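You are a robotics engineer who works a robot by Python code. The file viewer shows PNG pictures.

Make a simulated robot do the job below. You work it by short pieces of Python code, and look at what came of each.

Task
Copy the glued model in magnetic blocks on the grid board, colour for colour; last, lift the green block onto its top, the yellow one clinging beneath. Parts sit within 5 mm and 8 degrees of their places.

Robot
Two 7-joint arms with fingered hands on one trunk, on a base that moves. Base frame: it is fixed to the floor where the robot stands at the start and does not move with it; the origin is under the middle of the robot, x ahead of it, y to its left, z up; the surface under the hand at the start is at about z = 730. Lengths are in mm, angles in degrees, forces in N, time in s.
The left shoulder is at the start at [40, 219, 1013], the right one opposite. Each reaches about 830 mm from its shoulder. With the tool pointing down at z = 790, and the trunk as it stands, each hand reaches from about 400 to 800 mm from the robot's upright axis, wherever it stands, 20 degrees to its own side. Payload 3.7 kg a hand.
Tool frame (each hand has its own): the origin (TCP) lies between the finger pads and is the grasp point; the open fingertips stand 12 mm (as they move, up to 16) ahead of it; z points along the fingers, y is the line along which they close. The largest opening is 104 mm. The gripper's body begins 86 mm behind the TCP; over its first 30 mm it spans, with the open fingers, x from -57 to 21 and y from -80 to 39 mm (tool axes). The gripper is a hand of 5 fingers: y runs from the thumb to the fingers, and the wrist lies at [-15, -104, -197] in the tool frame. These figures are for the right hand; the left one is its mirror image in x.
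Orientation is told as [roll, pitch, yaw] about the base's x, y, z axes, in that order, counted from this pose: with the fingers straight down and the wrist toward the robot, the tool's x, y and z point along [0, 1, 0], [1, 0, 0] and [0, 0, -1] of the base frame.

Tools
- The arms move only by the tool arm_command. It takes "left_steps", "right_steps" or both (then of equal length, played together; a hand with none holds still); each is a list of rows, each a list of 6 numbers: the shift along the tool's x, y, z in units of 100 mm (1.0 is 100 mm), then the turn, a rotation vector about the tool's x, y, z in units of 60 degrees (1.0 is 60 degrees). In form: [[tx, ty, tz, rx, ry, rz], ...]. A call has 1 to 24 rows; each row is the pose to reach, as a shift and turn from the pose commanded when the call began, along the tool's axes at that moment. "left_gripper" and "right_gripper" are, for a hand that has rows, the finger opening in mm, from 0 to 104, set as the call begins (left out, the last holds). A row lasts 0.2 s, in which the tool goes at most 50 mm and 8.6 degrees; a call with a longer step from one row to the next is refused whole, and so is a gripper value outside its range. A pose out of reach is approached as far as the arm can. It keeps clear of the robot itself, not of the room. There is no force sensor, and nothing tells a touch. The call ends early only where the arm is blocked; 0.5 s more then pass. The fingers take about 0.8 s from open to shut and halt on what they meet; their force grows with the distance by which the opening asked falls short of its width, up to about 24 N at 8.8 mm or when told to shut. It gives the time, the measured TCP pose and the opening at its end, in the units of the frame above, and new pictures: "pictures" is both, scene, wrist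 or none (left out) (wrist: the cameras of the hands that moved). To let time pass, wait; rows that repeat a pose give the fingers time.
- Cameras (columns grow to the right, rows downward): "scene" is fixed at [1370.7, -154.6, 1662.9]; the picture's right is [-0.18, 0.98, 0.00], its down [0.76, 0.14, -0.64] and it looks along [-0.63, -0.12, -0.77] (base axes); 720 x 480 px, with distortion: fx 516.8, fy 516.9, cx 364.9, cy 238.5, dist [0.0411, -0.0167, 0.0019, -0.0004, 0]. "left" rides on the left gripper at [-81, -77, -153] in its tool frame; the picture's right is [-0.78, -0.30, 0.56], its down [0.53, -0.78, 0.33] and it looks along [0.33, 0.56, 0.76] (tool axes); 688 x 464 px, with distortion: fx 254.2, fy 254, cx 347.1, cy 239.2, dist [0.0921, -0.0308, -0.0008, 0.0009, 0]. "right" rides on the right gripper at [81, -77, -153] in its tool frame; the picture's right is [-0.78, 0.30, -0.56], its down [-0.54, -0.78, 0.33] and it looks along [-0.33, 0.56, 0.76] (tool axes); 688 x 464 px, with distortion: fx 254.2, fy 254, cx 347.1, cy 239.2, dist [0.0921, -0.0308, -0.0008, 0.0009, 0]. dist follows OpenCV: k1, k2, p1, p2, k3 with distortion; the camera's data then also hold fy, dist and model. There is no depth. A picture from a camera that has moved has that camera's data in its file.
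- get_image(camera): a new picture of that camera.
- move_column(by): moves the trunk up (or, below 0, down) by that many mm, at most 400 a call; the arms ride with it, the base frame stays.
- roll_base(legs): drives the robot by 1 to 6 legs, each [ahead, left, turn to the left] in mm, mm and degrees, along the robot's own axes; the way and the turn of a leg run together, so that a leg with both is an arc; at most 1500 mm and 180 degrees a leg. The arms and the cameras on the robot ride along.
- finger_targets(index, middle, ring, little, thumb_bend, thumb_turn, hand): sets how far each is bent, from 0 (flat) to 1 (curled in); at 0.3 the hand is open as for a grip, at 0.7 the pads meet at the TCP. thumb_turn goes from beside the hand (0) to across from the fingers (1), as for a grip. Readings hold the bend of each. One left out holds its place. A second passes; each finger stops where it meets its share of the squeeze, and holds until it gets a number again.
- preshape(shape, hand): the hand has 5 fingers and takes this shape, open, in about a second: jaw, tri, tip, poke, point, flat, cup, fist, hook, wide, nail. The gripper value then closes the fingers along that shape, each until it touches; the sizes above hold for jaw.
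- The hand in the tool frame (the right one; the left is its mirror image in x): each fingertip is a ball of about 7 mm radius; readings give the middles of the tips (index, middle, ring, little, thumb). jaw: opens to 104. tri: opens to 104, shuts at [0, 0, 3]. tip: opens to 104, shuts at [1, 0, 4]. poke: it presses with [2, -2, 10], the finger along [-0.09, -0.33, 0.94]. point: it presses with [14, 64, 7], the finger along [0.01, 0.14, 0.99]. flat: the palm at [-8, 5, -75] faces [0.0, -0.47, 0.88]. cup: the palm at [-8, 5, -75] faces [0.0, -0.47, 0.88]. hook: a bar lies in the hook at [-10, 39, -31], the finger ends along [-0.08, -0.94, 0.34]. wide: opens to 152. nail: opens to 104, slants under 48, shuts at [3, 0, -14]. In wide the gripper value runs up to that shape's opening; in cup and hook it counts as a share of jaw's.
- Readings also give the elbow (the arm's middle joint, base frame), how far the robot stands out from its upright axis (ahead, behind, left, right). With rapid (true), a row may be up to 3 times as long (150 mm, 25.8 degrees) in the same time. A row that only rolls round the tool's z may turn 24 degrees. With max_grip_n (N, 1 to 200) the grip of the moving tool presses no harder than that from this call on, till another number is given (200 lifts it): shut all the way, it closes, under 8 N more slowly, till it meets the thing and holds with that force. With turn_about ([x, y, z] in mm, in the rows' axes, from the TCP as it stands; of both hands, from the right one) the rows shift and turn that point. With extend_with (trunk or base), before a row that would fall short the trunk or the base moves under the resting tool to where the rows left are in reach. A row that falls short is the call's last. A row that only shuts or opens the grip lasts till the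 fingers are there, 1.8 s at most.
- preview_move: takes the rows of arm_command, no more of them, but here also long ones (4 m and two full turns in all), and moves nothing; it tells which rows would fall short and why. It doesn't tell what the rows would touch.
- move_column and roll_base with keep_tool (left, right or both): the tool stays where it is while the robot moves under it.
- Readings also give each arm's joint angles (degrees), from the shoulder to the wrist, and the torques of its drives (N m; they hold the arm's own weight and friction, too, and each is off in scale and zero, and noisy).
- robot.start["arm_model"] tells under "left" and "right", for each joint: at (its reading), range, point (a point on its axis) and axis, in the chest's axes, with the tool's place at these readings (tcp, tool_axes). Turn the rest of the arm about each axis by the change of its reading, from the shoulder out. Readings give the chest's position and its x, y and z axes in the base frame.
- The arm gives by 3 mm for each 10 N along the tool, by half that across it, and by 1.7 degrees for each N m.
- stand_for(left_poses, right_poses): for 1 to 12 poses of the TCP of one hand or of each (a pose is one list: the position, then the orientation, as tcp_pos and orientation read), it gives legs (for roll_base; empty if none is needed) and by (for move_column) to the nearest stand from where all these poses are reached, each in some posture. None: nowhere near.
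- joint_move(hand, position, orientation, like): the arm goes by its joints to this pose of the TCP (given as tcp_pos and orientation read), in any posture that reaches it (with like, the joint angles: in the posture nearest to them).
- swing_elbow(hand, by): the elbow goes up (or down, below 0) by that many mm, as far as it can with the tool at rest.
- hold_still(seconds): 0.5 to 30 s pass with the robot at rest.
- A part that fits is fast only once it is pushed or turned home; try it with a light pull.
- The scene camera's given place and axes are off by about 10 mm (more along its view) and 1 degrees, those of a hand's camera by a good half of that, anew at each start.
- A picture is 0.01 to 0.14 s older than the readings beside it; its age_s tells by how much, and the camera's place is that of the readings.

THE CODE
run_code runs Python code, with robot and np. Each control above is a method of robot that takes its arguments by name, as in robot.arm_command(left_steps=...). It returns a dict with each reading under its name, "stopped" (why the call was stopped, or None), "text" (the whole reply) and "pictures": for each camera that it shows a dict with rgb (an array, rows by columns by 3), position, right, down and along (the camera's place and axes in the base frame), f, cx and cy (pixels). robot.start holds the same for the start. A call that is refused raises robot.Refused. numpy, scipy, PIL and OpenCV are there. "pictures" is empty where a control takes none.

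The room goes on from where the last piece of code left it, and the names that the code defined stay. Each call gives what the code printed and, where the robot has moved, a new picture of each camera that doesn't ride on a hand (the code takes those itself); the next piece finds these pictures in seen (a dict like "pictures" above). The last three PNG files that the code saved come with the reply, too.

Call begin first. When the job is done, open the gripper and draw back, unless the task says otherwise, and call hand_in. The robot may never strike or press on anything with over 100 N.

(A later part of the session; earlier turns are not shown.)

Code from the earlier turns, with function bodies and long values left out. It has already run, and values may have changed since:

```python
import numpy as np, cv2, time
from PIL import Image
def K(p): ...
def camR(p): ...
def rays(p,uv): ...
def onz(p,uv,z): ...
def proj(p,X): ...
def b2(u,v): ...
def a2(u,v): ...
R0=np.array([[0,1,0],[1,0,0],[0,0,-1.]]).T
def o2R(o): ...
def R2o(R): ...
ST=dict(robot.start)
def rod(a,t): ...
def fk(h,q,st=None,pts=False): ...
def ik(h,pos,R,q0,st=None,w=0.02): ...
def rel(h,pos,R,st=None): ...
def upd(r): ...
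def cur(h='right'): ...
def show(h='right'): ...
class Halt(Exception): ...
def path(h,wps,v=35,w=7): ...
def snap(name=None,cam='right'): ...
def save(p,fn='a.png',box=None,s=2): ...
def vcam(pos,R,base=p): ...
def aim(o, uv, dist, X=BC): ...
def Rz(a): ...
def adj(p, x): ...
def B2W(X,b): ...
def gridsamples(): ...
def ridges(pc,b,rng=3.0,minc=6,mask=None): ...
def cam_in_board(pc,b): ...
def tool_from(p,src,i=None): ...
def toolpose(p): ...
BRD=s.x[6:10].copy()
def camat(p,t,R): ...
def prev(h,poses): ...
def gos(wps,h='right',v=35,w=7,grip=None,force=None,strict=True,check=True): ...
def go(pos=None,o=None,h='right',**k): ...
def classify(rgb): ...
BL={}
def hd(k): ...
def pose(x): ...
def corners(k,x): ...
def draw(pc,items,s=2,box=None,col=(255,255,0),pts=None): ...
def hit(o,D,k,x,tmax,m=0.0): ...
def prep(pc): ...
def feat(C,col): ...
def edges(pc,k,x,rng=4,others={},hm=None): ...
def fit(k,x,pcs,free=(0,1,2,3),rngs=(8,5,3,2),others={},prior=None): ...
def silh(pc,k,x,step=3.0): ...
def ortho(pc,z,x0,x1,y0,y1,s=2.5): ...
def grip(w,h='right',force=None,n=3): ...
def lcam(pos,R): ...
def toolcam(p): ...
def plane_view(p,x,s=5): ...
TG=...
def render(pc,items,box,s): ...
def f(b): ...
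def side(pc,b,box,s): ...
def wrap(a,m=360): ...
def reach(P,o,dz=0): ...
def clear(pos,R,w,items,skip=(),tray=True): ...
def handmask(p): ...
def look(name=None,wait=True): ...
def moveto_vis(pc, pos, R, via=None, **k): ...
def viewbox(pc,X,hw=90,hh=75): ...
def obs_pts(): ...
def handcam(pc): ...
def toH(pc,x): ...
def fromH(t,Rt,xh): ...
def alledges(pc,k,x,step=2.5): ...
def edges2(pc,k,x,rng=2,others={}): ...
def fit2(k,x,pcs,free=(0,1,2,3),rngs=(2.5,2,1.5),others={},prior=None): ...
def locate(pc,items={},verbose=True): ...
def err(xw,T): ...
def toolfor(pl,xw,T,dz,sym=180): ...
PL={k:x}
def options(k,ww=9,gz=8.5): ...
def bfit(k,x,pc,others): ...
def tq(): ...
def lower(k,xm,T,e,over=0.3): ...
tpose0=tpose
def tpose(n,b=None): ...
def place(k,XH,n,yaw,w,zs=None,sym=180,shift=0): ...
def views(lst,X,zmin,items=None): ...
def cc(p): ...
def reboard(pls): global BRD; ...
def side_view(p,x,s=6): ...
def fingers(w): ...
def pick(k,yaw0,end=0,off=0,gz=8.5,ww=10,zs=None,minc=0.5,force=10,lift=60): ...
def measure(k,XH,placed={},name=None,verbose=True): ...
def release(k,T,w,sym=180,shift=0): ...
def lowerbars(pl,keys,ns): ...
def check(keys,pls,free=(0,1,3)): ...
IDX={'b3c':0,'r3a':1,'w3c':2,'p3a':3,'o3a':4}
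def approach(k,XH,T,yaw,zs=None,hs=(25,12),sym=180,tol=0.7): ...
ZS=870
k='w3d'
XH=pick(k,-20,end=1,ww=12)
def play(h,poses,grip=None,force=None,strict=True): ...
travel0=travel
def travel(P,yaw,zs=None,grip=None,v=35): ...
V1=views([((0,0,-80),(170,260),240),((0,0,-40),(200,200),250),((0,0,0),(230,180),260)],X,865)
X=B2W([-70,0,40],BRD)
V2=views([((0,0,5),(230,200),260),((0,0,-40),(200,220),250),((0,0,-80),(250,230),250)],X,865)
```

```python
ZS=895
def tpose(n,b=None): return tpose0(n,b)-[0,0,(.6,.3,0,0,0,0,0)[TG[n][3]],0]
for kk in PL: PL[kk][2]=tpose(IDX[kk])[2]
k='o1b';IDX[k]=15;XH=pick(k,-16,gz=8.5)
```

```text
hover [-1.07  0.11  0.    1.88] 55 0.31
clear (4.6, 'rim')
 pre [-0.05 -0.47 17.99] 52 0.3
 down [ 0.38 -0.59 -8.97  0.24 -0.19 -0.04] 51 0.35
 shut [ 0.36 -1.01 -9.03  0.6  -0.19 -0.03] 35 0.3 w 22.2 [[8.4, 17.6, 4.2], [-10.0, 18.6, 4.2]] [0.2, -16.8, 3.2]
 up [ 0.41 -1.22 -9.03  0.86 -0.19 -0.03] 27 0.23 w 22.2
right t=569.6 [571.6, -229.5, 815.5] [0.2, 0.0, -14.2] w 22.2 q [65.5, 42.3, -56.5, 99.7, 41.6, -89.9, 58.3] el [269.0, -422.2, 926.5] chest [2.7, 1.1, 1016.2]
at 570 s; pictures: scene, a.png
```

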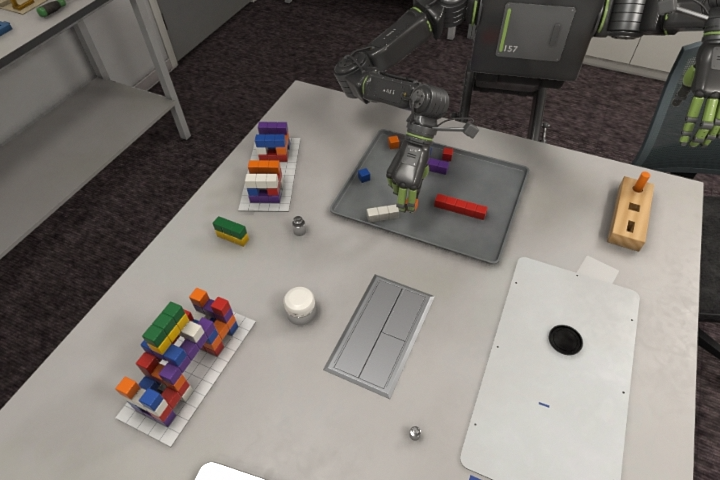

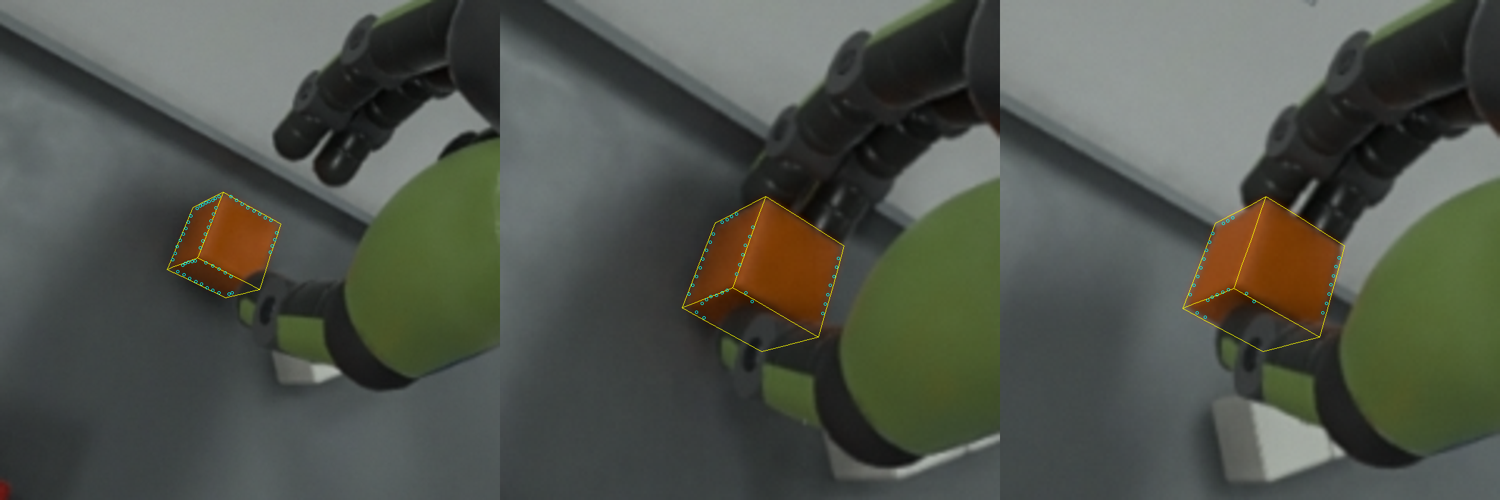

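```python
def err(xw,T,sym=None):
    d=Rz(BRD[3]).T@(xw[:3]-T[:3]);return np.r_[d,wrap(xw[3]-T[3],90)]
place(k,XH,15,BRD[3]-90,38,sym=90)
pc=look();pl_=locate(pc,PL);check(['w3d','o3b'],[pl_])
```

```text
h 25 inhand [-0.22 -1.41 -9.03  0.63] err [-0.76  0.76 28.66 -1.19]
 h 25 inhand [-0.18 -1.41 -9.03  0.42] err [-0.9  -0.53 25.05 -0.2 ]
 h 12 inhand [-0.18 -1.42 -9.03  0.51] err [-0.88 -0.48 25.09 -0.19]
 h 12 inhand [-0.26 -1.02 -9.03  1.76] err [ 0.29  0.96 12.14  1.78]
 h 12 inhand [-0.22 -1.03 -9.03  1.47] err [ 0.44  0.22 11.83  0.32]
 clear (10.6, 'w3d')
 5mm [-0.17 -1.06 -9.03  1.91] [-0.54 -0.47  5.52  1.15]
 set: inhand [-0.1  -1.14 -9.03  1.88] err [ 0.47 -0.18 -0.49  1.15] tq [13.8   2.4   3.55  2.09 -0.53  0.22 -0.02]
 open [0.67 0.27 0.   0.05] 49 0.29 w 36.9 boardoff [ 0.3  -1.61] [ 0.28 -1.59]
 placed o1b [ 0.79  0.2   0.   -1.99] 64 0.45 boardoff [-0.5  -0.64]
locate 56 [-0.79 -0.64  0.01 -0.06  0.09 -0.01] 0.06
    w3d [-2.07  1.45  0.    1.07] 69 0.33
    o3b [-0.07 -0.27  0.   -0.36] 62 0.41
at 587 s; pictures: scene, b.png
```

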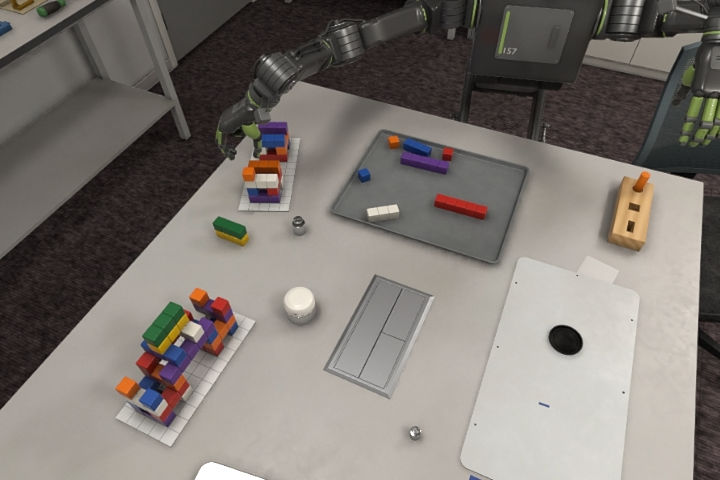

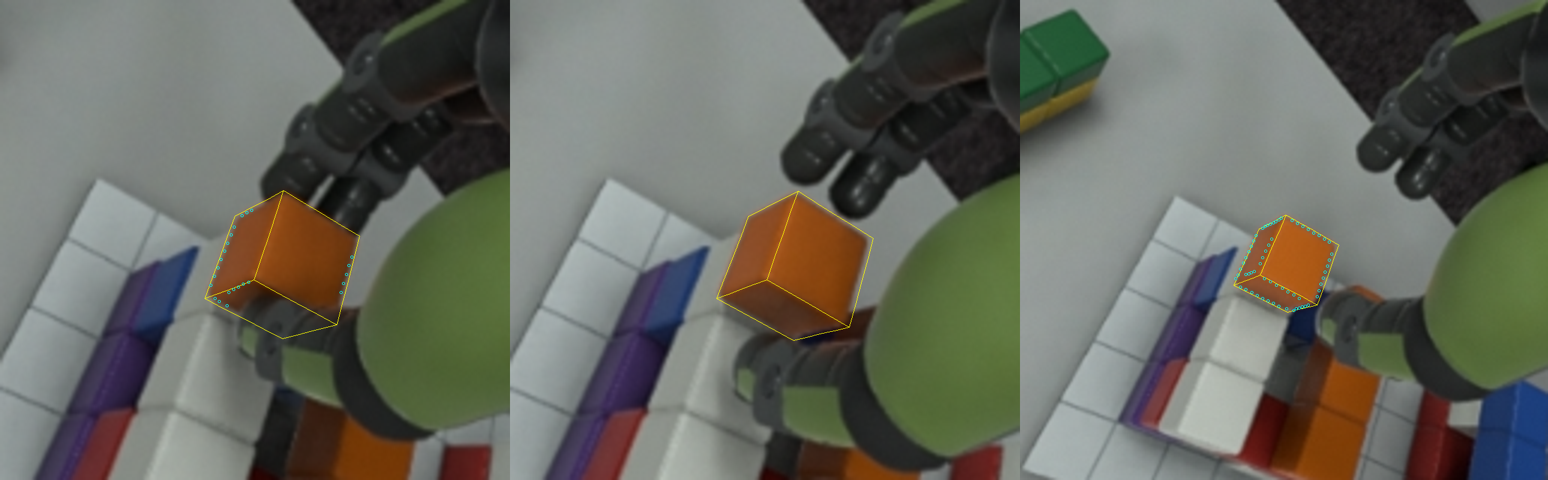

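```python
k='b1';IDX[k]=14;XH=pick(k,31,gz=8.5);place(k,XH,14,BRD[3],38,sym=90)
pc=look();pl_=locate(pc,PL);check(['w3d','o1b'],[pl_])
```

```text
hover [0.65 0.2  0.   4.15] 60 0.21
clear (4.1, 'rim')
 pre [-0.12 -0.23 16.53] 55 0.24
 down [  0.05  -0.27 -10.94   0.34  -0.21  -0.09] 57 0.3
 shut [-0.06 -0.6  -8.54  0.74 -0.22 -0.08] 35 0.29 w 21.0 [[8.8, 17.3, 4.3], [-8.8, 17.9, 3.5]] [0.7, -17.4, 2.8]
 up [ 0.04 -0.71 -8.54  0.06 -0.22 -0.08] 30 0.22 w 21.0
right t=603.0 [435.9, -369.3, 813.9] [0.2, 0.1, 36.1] w 21.0 q [51.9, 85.2, -49.2, 108.3, 98.2, -58.0, -16.7] el [82.2, -533.5, 994.7] chest [-0.7, -0.7, 1010.2]
 h 25 inhand [ 0.01 -1.15 -8.54 -1.14] err [ 1.25 -1.39 27.79 -1.23]
 h 25 inhand [-0.04 -1.14 -8.54 -1.4 ] err [-1.33  0.14 25.47  0.09]
 h 12 inhand [-0.01 -1.16 -8.54 -1.12] err [-1.3   0.07 25.44  0.09]
 h 12 inhand [-0.07 -1.15 -8.54 -1.41] err [-1.35  0.72 11.31  0.09]
 h 12 inhand [-0.05 -1.15 -8.54 -1.27] err [-0.15  0.58 11.62  0.1 ]
 clear (13.1, 'o3b')
 5mm [-0.57 -0.74 -8.54 -0.74] [-0.79  0.86  5.02  0.36]
 set: inhand [-0.32 -0.66 -8.54  0.36] err [-1.    0.99  0.64  1.47] tq [12.08  5.92  5.18  2.23  0.4   0.71 -0.01]
 open [-1.72  1.55  0.    2.48] 52 0.32 w 37.1 boardoff [ 0.18 -0.7 ] [ 0.16 -0.73]
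 placed b1 [-1.62  1.67  0.    1.4 ] 63 0.38 boardoff [-0.1  -0.53]
locate 83 [-0.14 -0.55 -0.7  -0.08 -0.1  -0.07] 0.07
    w3d [-3.27  1.73  0.    1.1 ] 63 0.22
    o1b [ 0.78 -0.12  0.    4.41] 11 0.13
at 619 s; pictures: scene, a.png, b.png
```

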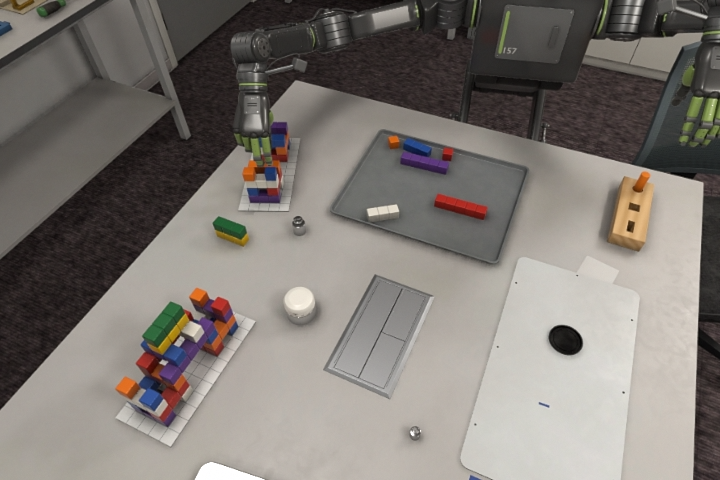

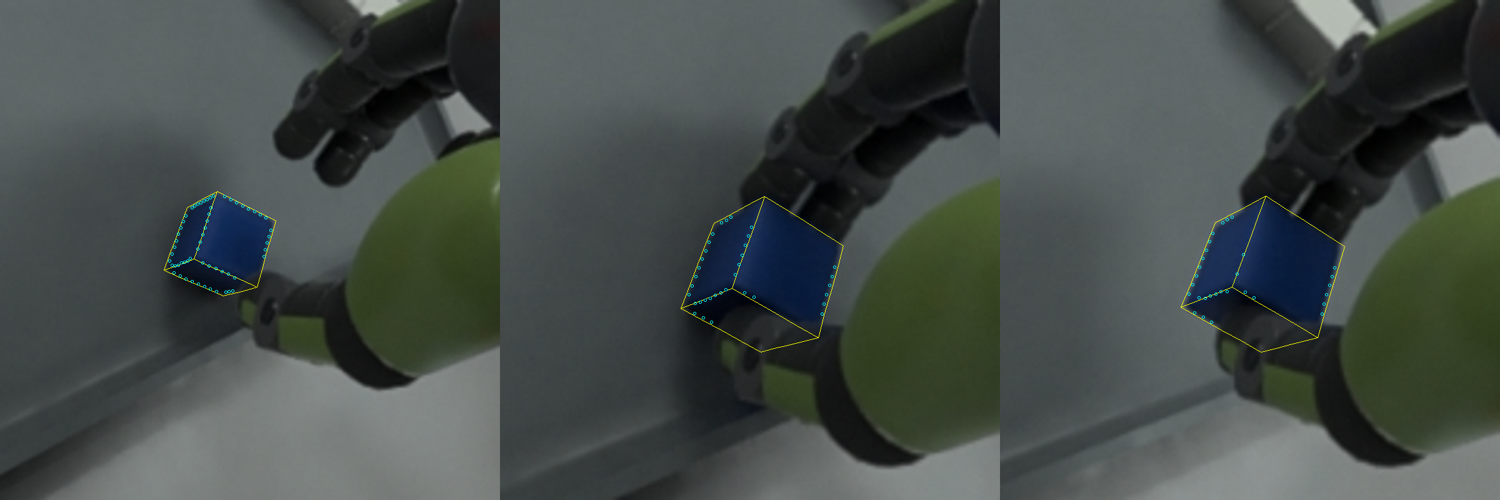

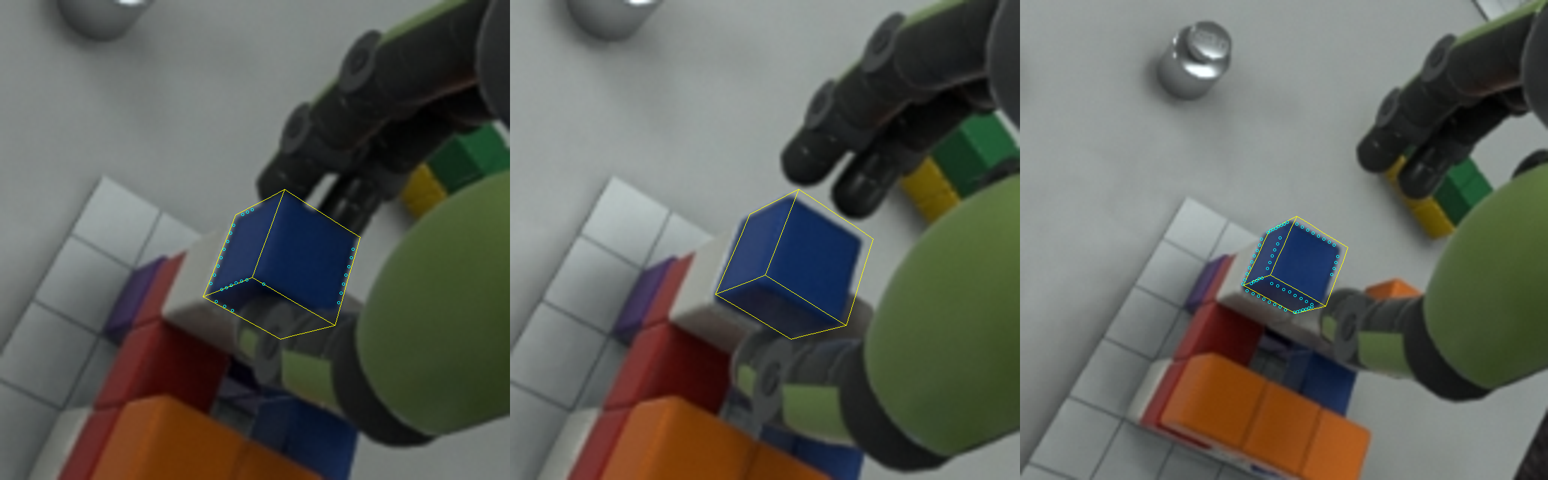

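```python
k='r1';IDX[k]=12;XH=pick(k,92,gz=8.5);place(k,XH,12,BRD[3],38,sym=90)
```

```text
hover [ 0.57  0.02  0.   -2.06] 54 0.27
clear (5.7, 'b3a')
 pre [ 1.22  0.18 16.97] 59 0.21
 pre [-0.28 -0.02 17.32] 56 0.21
 down [ -0.75   0.58  -9.38 -90.05  -0.19  -0.23] 58 0.32
 shut [ -0.43   0.43  -9.38 -91.78  -0.18  -0.24] 38 0.3 w 22.3 [[8.2, 18.1, 4.1], [-7.7, 17.7, 3.5]] [-0.1, -17.4, 3.3]
 up [ -0.25   0.29  -9.38 -91.9   -0.18  -0.24] 37 0.31 w 22.3
right t=634.6 [316.5, -166.3, 816.2] [0.2, -0.1, 86.8] w 22.3 q [53.9, 66.4, -47.9, 131.0, 102.5, -72.2, -28.5] el [161.6, -505.1, 939.6] chest [1.4, -0.4, 1011.0]
 h 25 inhand [  0.01   0.69  -9.38 -89.57] err [-0.11  1.29 27.48 -1.02]
 h 25 inhand [ -0.15   0.68  -9.38 -90.07] err [-0.13  0.25 25.93 -0.03]
 h 12 inhand [ -0.24   0.74  -9.38 -89.93] err [-0.31  0.32 25.63 -0.01]
 h 12 inhand [ -0.77   0.83  -9.38 -89.68] err [-0.78  0.61 12.21 -0.05]
 h 12 inhand [ -0.83   0.77  -9.38 -90.12] err [ 0.02 -0.45 11.51 -0.02]
 clear (13.3, 'b3d')
 5mm [ -0.95   0.81  -9.38 -90.06] [0.57 0.34 5.62 0.9 ]
 set: inhand [ -0.74   0.7   -9.38 -89.36] err [-0.07 -1.26  0.18  1.62] tq [ 3.18  8.94  6.46 -1.09  0.41  0.58 -0.01]
 open [ 0.04 -1.43  0.    1.66] 58 0.42 w 37.5 boardoff [0.74 0.42] [0.66 0.41]
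 placed r1 [-0.09 -1.41  0.    0.55] 69 0.36 boardoff [0.16 0.54]
at 652 s; pictures: scene, a.png, b.png
```

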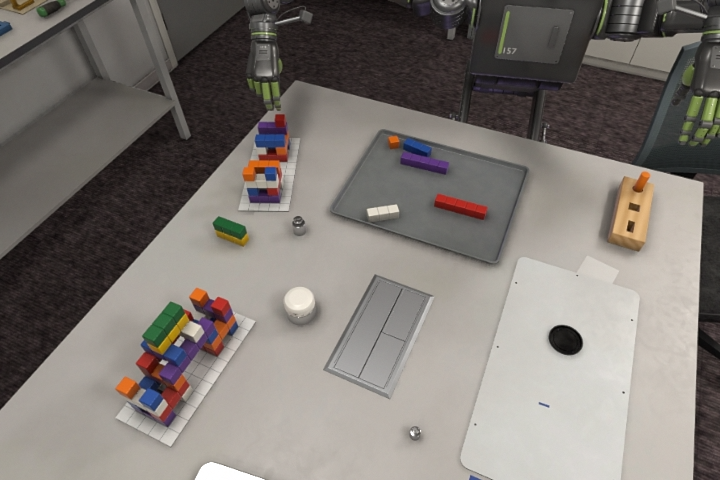

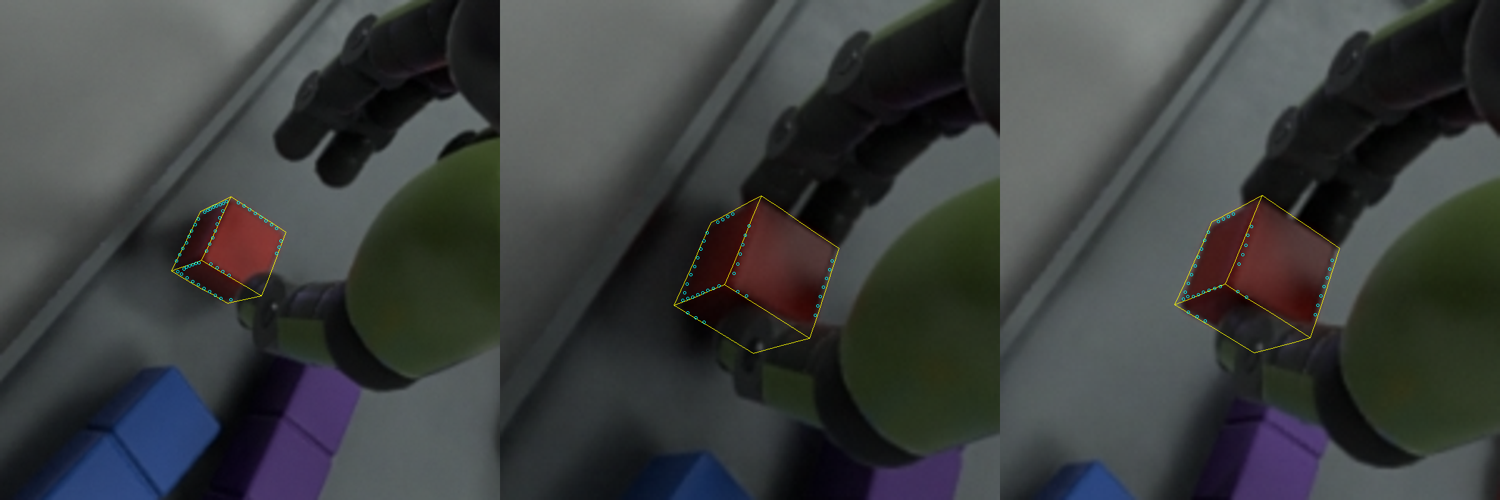

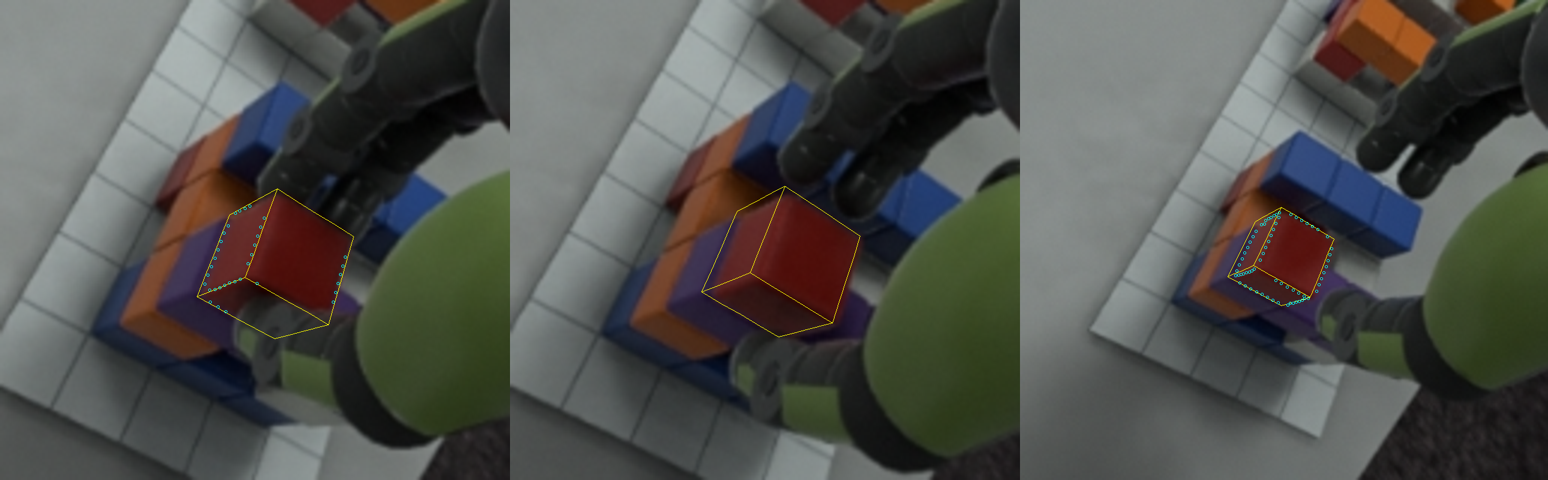

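```python
go((440,-450,905),(0,0,15))
r=upd(robot.move_column(by=185));show();print(ST['trunk travel left (down, up)'])
go((400,-400,900),(0,0,20));show()
k='o1a';IDX[k]=13;XH=pick(k,23,gz=8.5,zs=860)
```

```text
right t=657.0 [441.5, -448.6, 1089.2] [0.1, -0.3, 15.0] w 37.5 q [50.8, 87.7, -31.8, 102.1, 93.1, -71.6, -0.9] el [69.9, -536.9, 1195.4] chest [1.5, -0.2, 1192.8]
[-432.0, 39.0]
right t=658.7 [401.0, -396.4, 899.6] [-0.3, -0.2, 20.0] w 37.5 q [31.3, 94.0, -53.0, 115.1, 79.2, -32.0, 6.5] el [45.8, -536.0, 1204.6] chest [1.4, -0.2, 1192.9]
hover [-0.73 -1.85  0.    1.6 ] 57 0.29
clear (6.1, 'b3a')
 pre [ 0.88  0.91 19.86] 59 0.28
 down [-1.27  0.51 -8.13 -1.3   0.06  0.1 ] 59 0.3
 shut [-2.26  0.13 -8.39  2.54  0.06  0.11] 34 0.3 w 20.0 [[9.0, 16.3, 3.9], [-8.9, 17.0, 3.3]] [0.4, -18.4, 3.3]
 up [-2.31  0.13 -8.39  0.46  0.06  0.11] 29 0.39 w 19.1
right t=670.7 [295.5, -312.7, 812.4] [-0.1, -0.1, 25.0] w 19.1 q [26.9, 92.9, -75.2, 131.2, 16.2, -24.5, 57.3] el [49.4, -534.7, 1194.1] chest [0.9, 0.1, 1193.5]
at 671 s; pictures: scene, a.png
```

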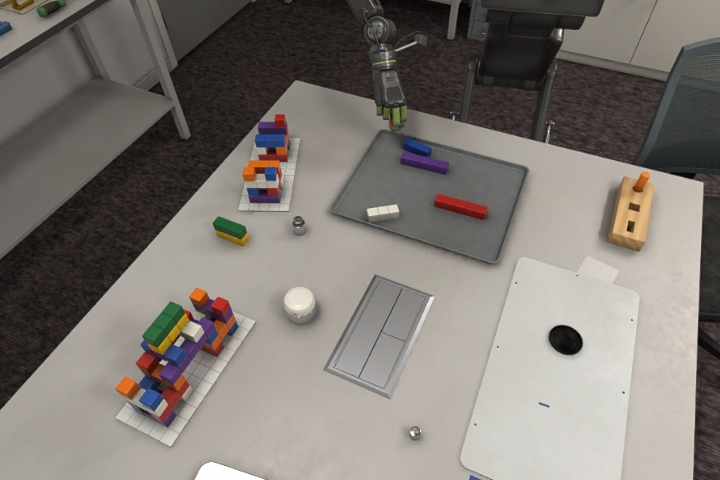

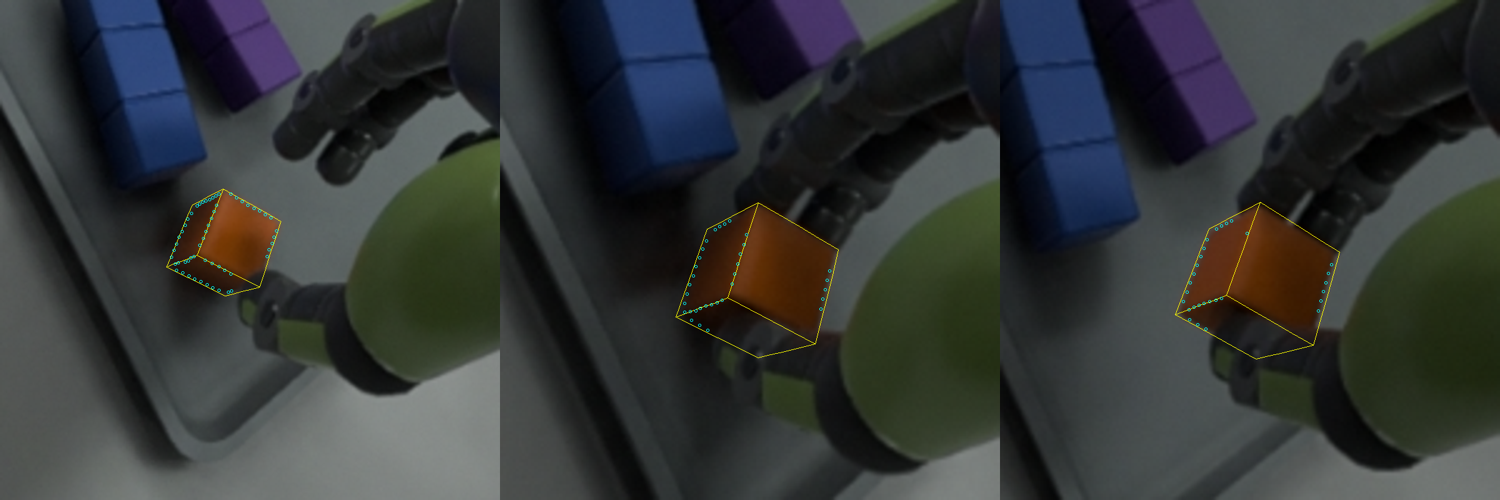

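```python
go((370,-400,860),(0,0,20));show()
place(k,XH,13,BRD[3],38,sym=90);show()
for o_ in(8,12,16,20,24):
    x=BL['p5'];R=o2R([0,0,x[3]-90]);print(o_,clear(x[:3]+[0,0,9]+R[:,0]*o_,R,34,BL,('p5',)))
```

```text
right t=672.0 [370.4, -402.4, 859.5] [0.2, 0.1, 19.9] w 18.8 q [25.4, 96.1, -57.6, 116.0, 73.1, -22.2, 10.4] el [41.9, -536.7, 1214.6] chest [1.2, -0.2, 1193.5]
 h 25 inhand [-2.24  0.41 -8.39  3.68] err [-1.97 -1.79 26.17  1.96]
 h 25 inhand [-2.39 -0.14 -8.39  4.49] err [-0.74  1.17 25.89  0.86]
 h 12 inhand [-2.3  -0.24 -8.39  5.35] err [-0.5   1.17 25.89  1.49]
 h 12 inhand [-3.21  0.18 -8.39  2.67] err [-1.76 -0.77 11.67  0.78]
 h 12 inhand [-2.81  0.21 -8.39  3.77] err [ 0.37 -0.54 12.09 -0.2 ]
 clear (11.9, 'b3d')
 5mm [-2.88  0.06 -8.39  3.65] [ 0.61  0.75  4.84 -0.61]
 set: inhand [-2.98  0.01 -8.39  3.06] err [-0.13  0.55  0.61 -1.23] tq [ 4.59 12.12  4.51 -1.49  0.23  0.24  0.  ]
 open [ 0.33  0.36  0.   -0.86] 60 0.33 w 38.9 boardoff [-0.23 -0.85] [-0.37  0.34]
 placed o1a [ 0.43  0.18  0.   -1.77] 59 0.29 boardoff [-0.35  0.39]
right t=688.5 [363.7, -653.1, 886.7] [0.3, 0.0, 5.4] w 38.9 q [43.5, 96.5, -72.6, 71.2, 138.3, -37.2, -55.2] el [30.7, -538.8, 1205.6] chest [1.3, -2.3, 1188.4]
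8 (-0.9, 'b3a')
12 (2.9, 'b3a')
16 (6.8, 'b3a')
20 (10.6, 'b3a')
24 (14.4, 'b3a')
at 689 s; pictures: scene, b.png
```

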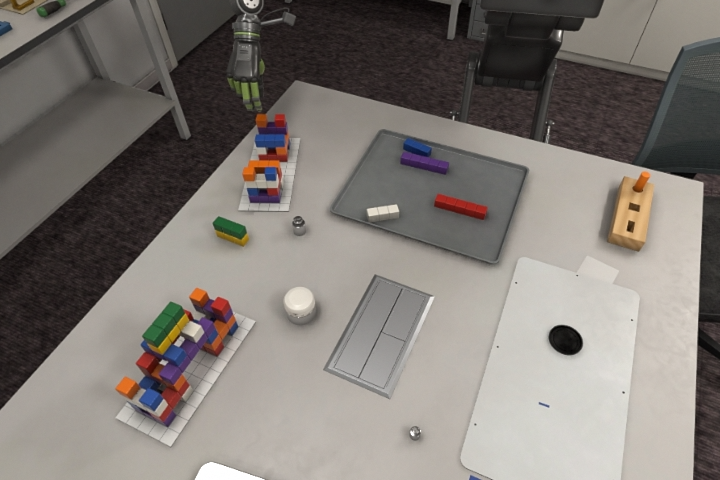

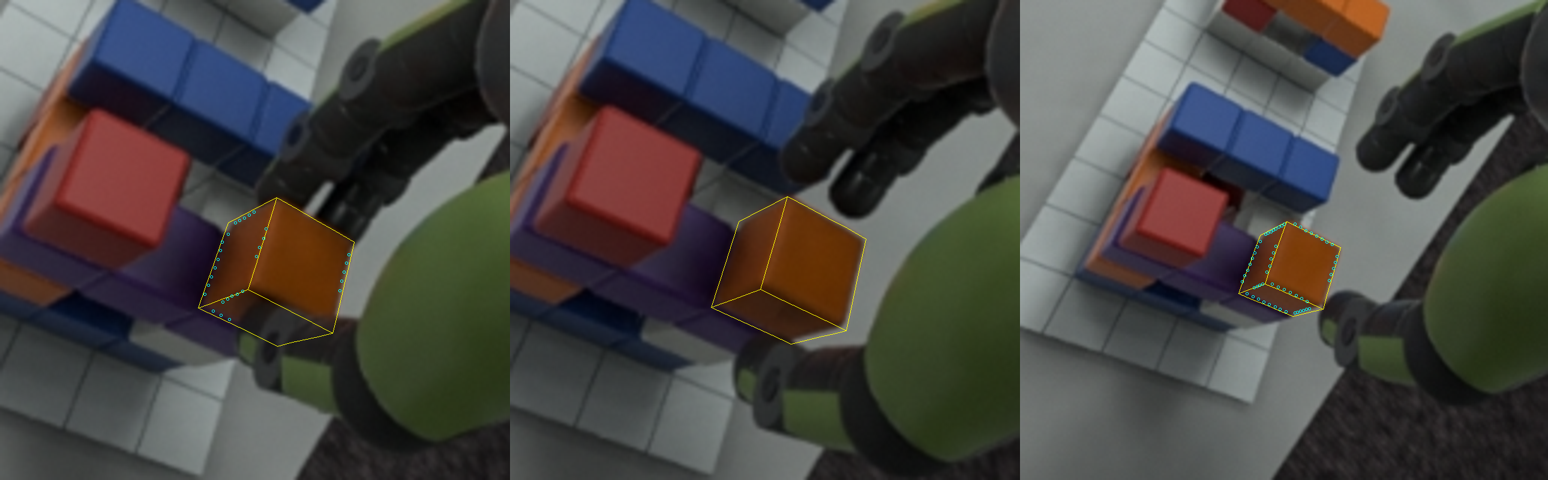

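```python
def approach(k,XH,T,yaw,zs=None,hs=(25,12),sym=180,tol=0.7):
    travel(T[:3]-Rz(yaw)@XH[:3]+[0,0,hs[0]+3],yaw,zs)
    xs=[XH];side=ST['right_gripper_width']<40
    for h in hs:
        for it in range(4):
            pl,xh,xw=measure(k,xs[-1],PL,verbose=False);xs.append(xh);xm=xh.copy();xm[3]=np.mean([a[3] for a in xs[-4:]])
            nom=np.round(xm[3]/90)*90-1.0
            if side and abs(xm[3]-nom)<1.8: xm[3]=(nom+xm[3])/2
            xw=fromH(*pl['tool'],xm);e=err(xw,T)
            print(' h',h,'inhand',xh[:4],'err',e)
            if np.linalg.norm(xh[:2]-XH[:2])>3 or abs(xh[3]-XH[3])>6: measure.im.save('a.png');raise Halt('slip')
            if it>0 and (h!=hs[-1] or (np.abs(e[:2]).max()<tol and abs(e[3])<1) or it==3): break
            P,R=toolfor(pl,xw,T,h,sym);t=pl['tool'][0]
            if it>0: P=t+(P-t)*[.7,.7,0]
            moveto_vis(pl,P,R,v=6)
    return pl,xm,e
travel(np.array([440,-330,ZS]),0);show()
k='p5';IDX[k]=16;XH=pick(k,-9,off=13,gz=9,ww=9,zs=850)
pc=look();hc=handcam(pc);print(fit2(k,XH,[hc],free=(0,1,3,5)));draw(hc,{k:XH},5,(230,170,430,350),pts=obs_pts()).save('b.png')
```

```text
right t=693.0 [438.4, -327.5, 893.9] [0.3, -0.1, 0.1] w 38.9 q [37.4, 76.8, -51.7, 121.7, 45.7, -57.9, 51.4] el [104.7, -526.0, 1128.6] chest [1.2, -0.6, 1190.3]
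hover [-0.14  0.85  0.   -0.23] 106 0.36
clear (4.7, 'b3a')
 pre [-0.85  0.07 16.99] 111 0.38
 down [ -0.44 -12.5   -8.69  90.18  -0.07  -0.19] 100 0.38
 shut [ -1.97 -12.44  -8.58  89.75  -0.07  -0.18] 81 0.38 w 20.8 [[9.2, 16.1, 3.6], [-8.4, 15.5, 3.6]] [0.8, -19.1, 2.4]
 up [ -2.07 -12.24  -8.58  89.48  -0.07  -0.18] 78 0.41 w 20.2
right t=704.1 [361.8, -210.4, 813.7] [-0.2, 0.1, -9.6] w 20.2 q [25.9, 56.5, -62.1, 133.4, 11.2, -83.1, 79.7] el [129.7, -472.9, 1023.0] chest [1.2, 0.3, 1189.5]
(array([ -2.08, -12.26,  -8.58,  89.49,  -0.07,  -0.28]), 81, 0.39)
at 705 s; pictures: scene, a.png, b.png
```

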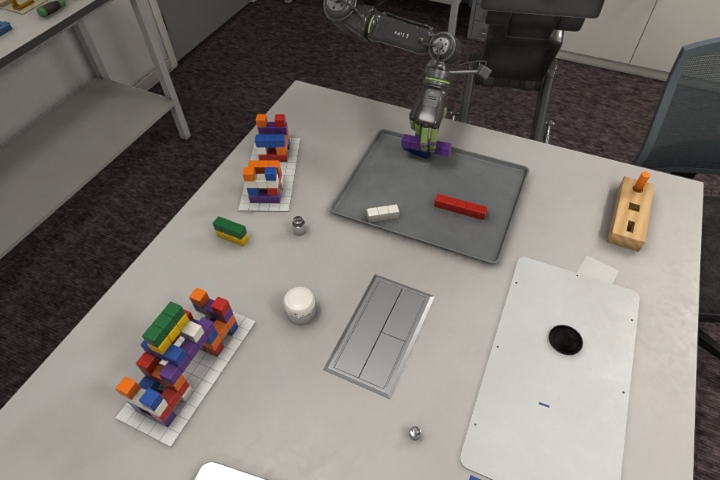

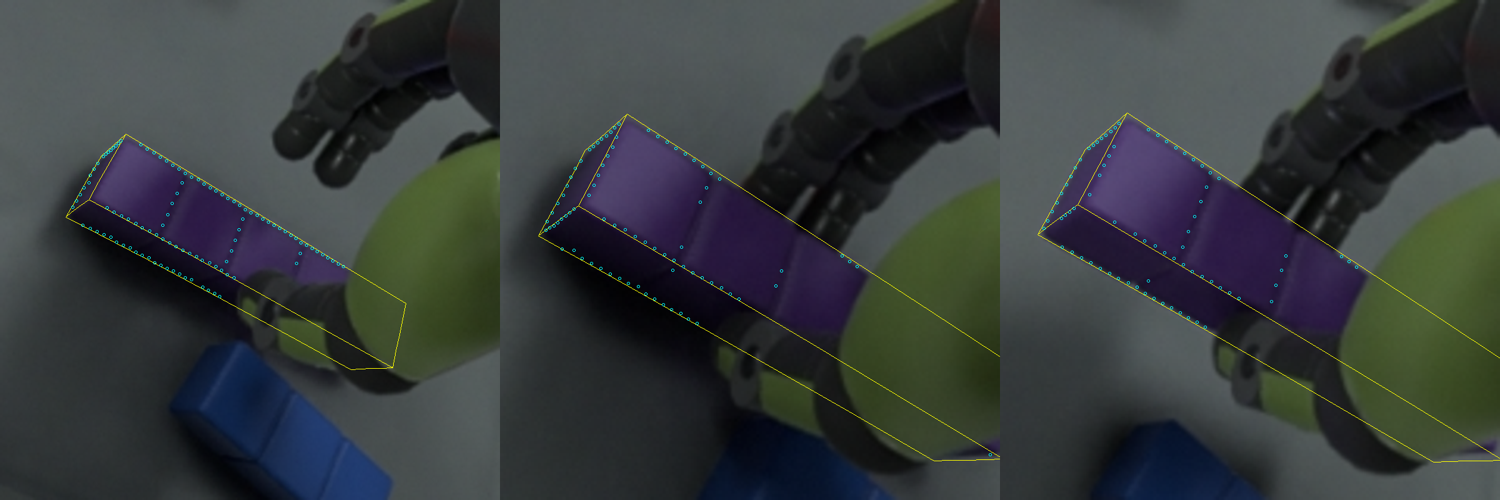

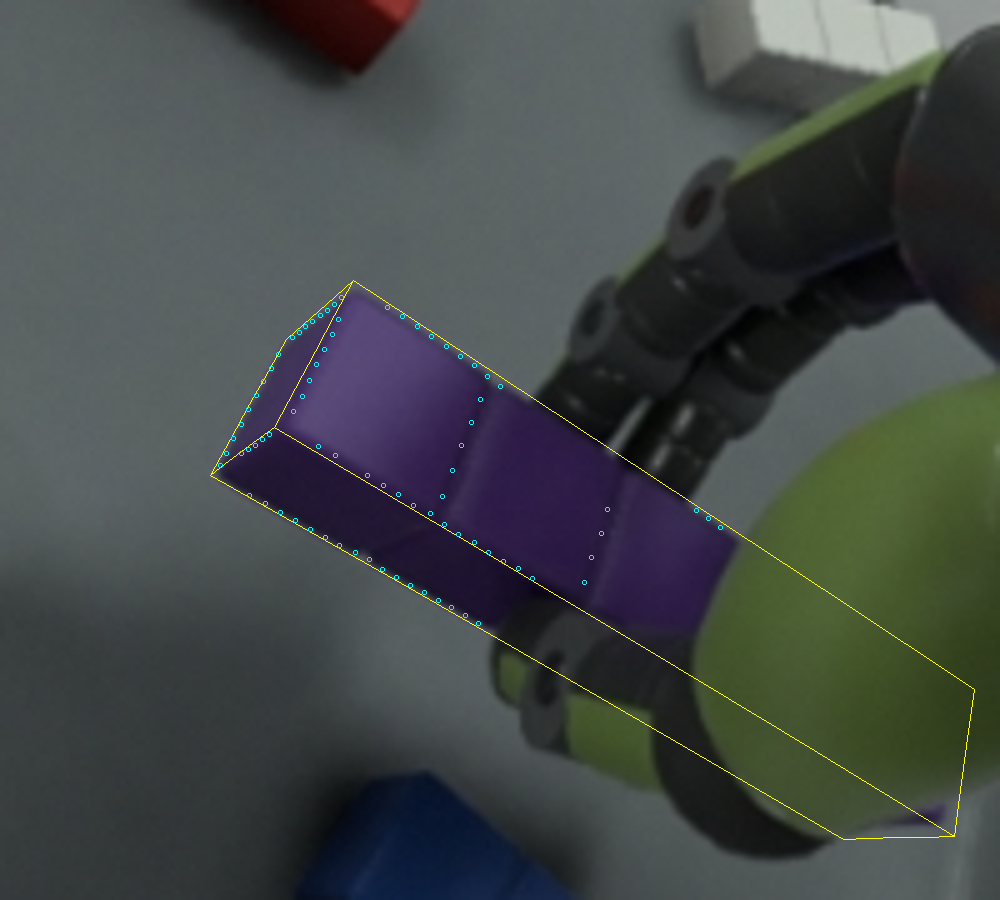

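```python
go((440,-290,860),(0,0,-10))
place(k,XH,16,BRD[3]-90,38);show()
pc=look();pl_=locate(pc,PL);check(['o3b','b3d','p5'],[pl_])
```

```text
h 25 inhand [ -2.42 -12.05  -8.58  88.91] err [ 1.49  0.29 26.53 -1.03]
 h 25 inhand [ -2.39 -12.07  -8.58  88.93] err [-0.99 -0.04 25.68 -0.57]
 h 12 inhand [ -2.29 -12.69  -8.58  90.74] err [-1.47 -0.08 25.77 -0.37]
 h 12 inhand [ -2.27 -12.57  -8.58  90.3 ] err [-0.62 -0.52 12.45  0.23]
 clear (15.7, 'o3b')
 5mm [ -2.43 -12.45  -8.58  89.71] [-0.1  -0.5   4.7   0.63]
 set: inhand [ -2.43 -12.58  -8.58  89.88] err [-0.75  0.01  0.37  0.82] tq [ 9.29  9.53  5.02  1.32 -0.54 -0.04 -0.04]
 open [-0.8  -0.24  0.    0.79] 103 0.32 w 38.6 boardoff [-0.41 -0.55] [ 0.21 -0.19]
 placed p5 [-0.32 -0.28  0.    1.02] 103 0.27 boardoff [-0.13 -0.51]
right t=721.3 [462.6, -589.6, 887.2] [0.2, -0.1, -79.4] w 38.6 q [42.5, 69.5, -45.8, 83.5, 38.1, -86.0, 90.2] el [136.4, -509.6, 1105.8] chest [1.0, -1.5, 1186.8]
locate 64 [-0.17 -0.48 -0.35 -0.1   0.06  0.03] 0.06
    o3b [-0.19 -0.23  0.    0.37] 40 0.18
    b3d [0.17 1.   0.   1.01] 53 0.4
    p5 [-0.34 -0.27  0.    0.98] 103 0.26
at 722 s; pictures: scene, b.png
```

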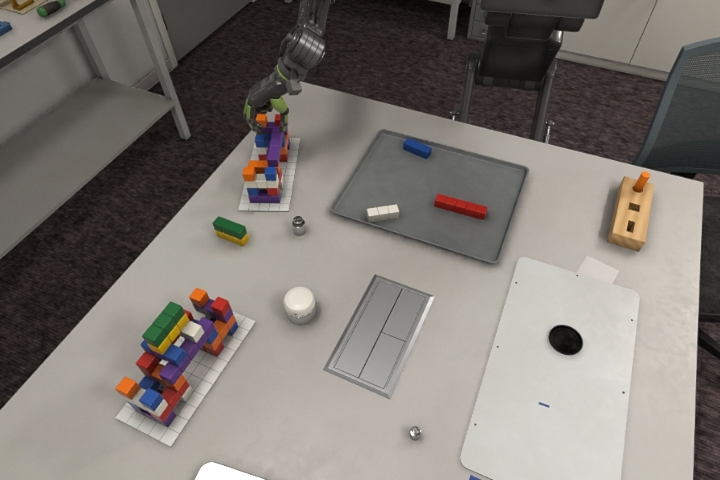

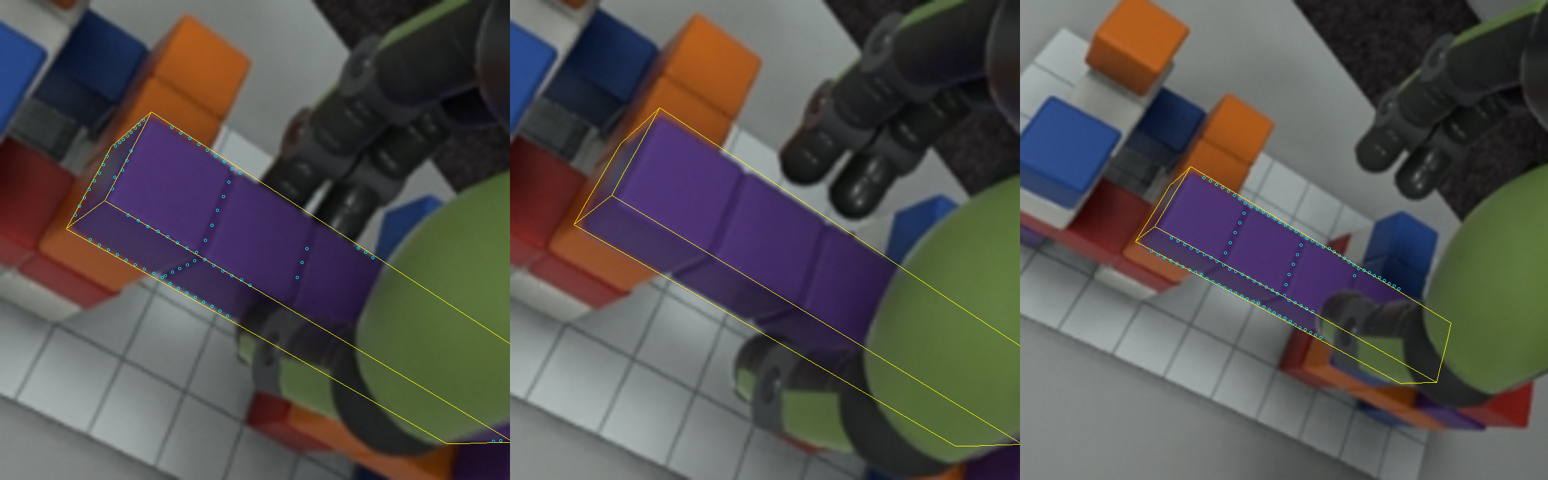

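```python
k='r5';IDX[k]=17;XH=pick(k,-10,gz=9.7)
T=tpose(17);pl_,xm,e=approach(k,XH,T,BRD[3]-90,hs=(25,16));Rt=pl_['tool'][1]
wrel=max(30,29.6-2*xm[0])
for w in(21,wrel): print(w,clear(T[:3]-Rt@R0.T@xm[:3],Rt,w,PL,tray=False))
draw(pl_,{**PL,k:fromH(*pl_['tool'],xm)},4,(200,150,450,400)).save('b.png')
```

```text
hover [-1.07  1.36  0.   -0.1 ] 110 0.27
clear (84.1, 'rim')
 pre [-0.19 -0.05 19.3 ] 97 0.26
 down [-0.58 -1.42 -8.75 89.99 -0.21  0.41] 86 0.26
 shut [-2.01 -0.3  -9.36 90.5  -0.19  0.36] 70 0.28 w 19.7 [[9.0, 16.2, 4.4], [-9.2, 16.5, 3.9]] [0.1, -19.0, 3.2]
 up [-1.72 -0.23 -9.36 91.35 -0.19  0.36] 70 0.36 w 19.6
right t=736.2 [498.7, -114.3, 815.6] [0.4, 0.1, -10.8] w 19.6 q [46.6, 31.4, -68.3, 104.1, 18.6, -84.4, 75.2] el [248.7, -367.8, 1002.2] chest [2.4, 0.2, 1188.7]
 h 25 inhand [-1.88 -0.95 -9.36 90.45] err [ 0.16  1.05 29.38  0.99]
 h 25 inhand [-1.73 -1.15 -9.36 91.12] err [-1.31  0.17 24.47  0.55]
 h 16 inhand [-1.73 -1.28 -9.36 91.09] err [-1.41  0.07 24.52  0.57]
 h 16 inhand [-1.84 -1.53 -9.36 90.95] err [-1.   -0.56 15.85 -0.58]
 h 16 inhand [-1.82 -1.74 -9.36 91.51] err [-0.06 -0.51 16.02  0.21]
21 (7.1, 'p5')
33.23746680214865 (2.4, 'p5')
at 746 s; pictures: scene, a.png, b.png
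```

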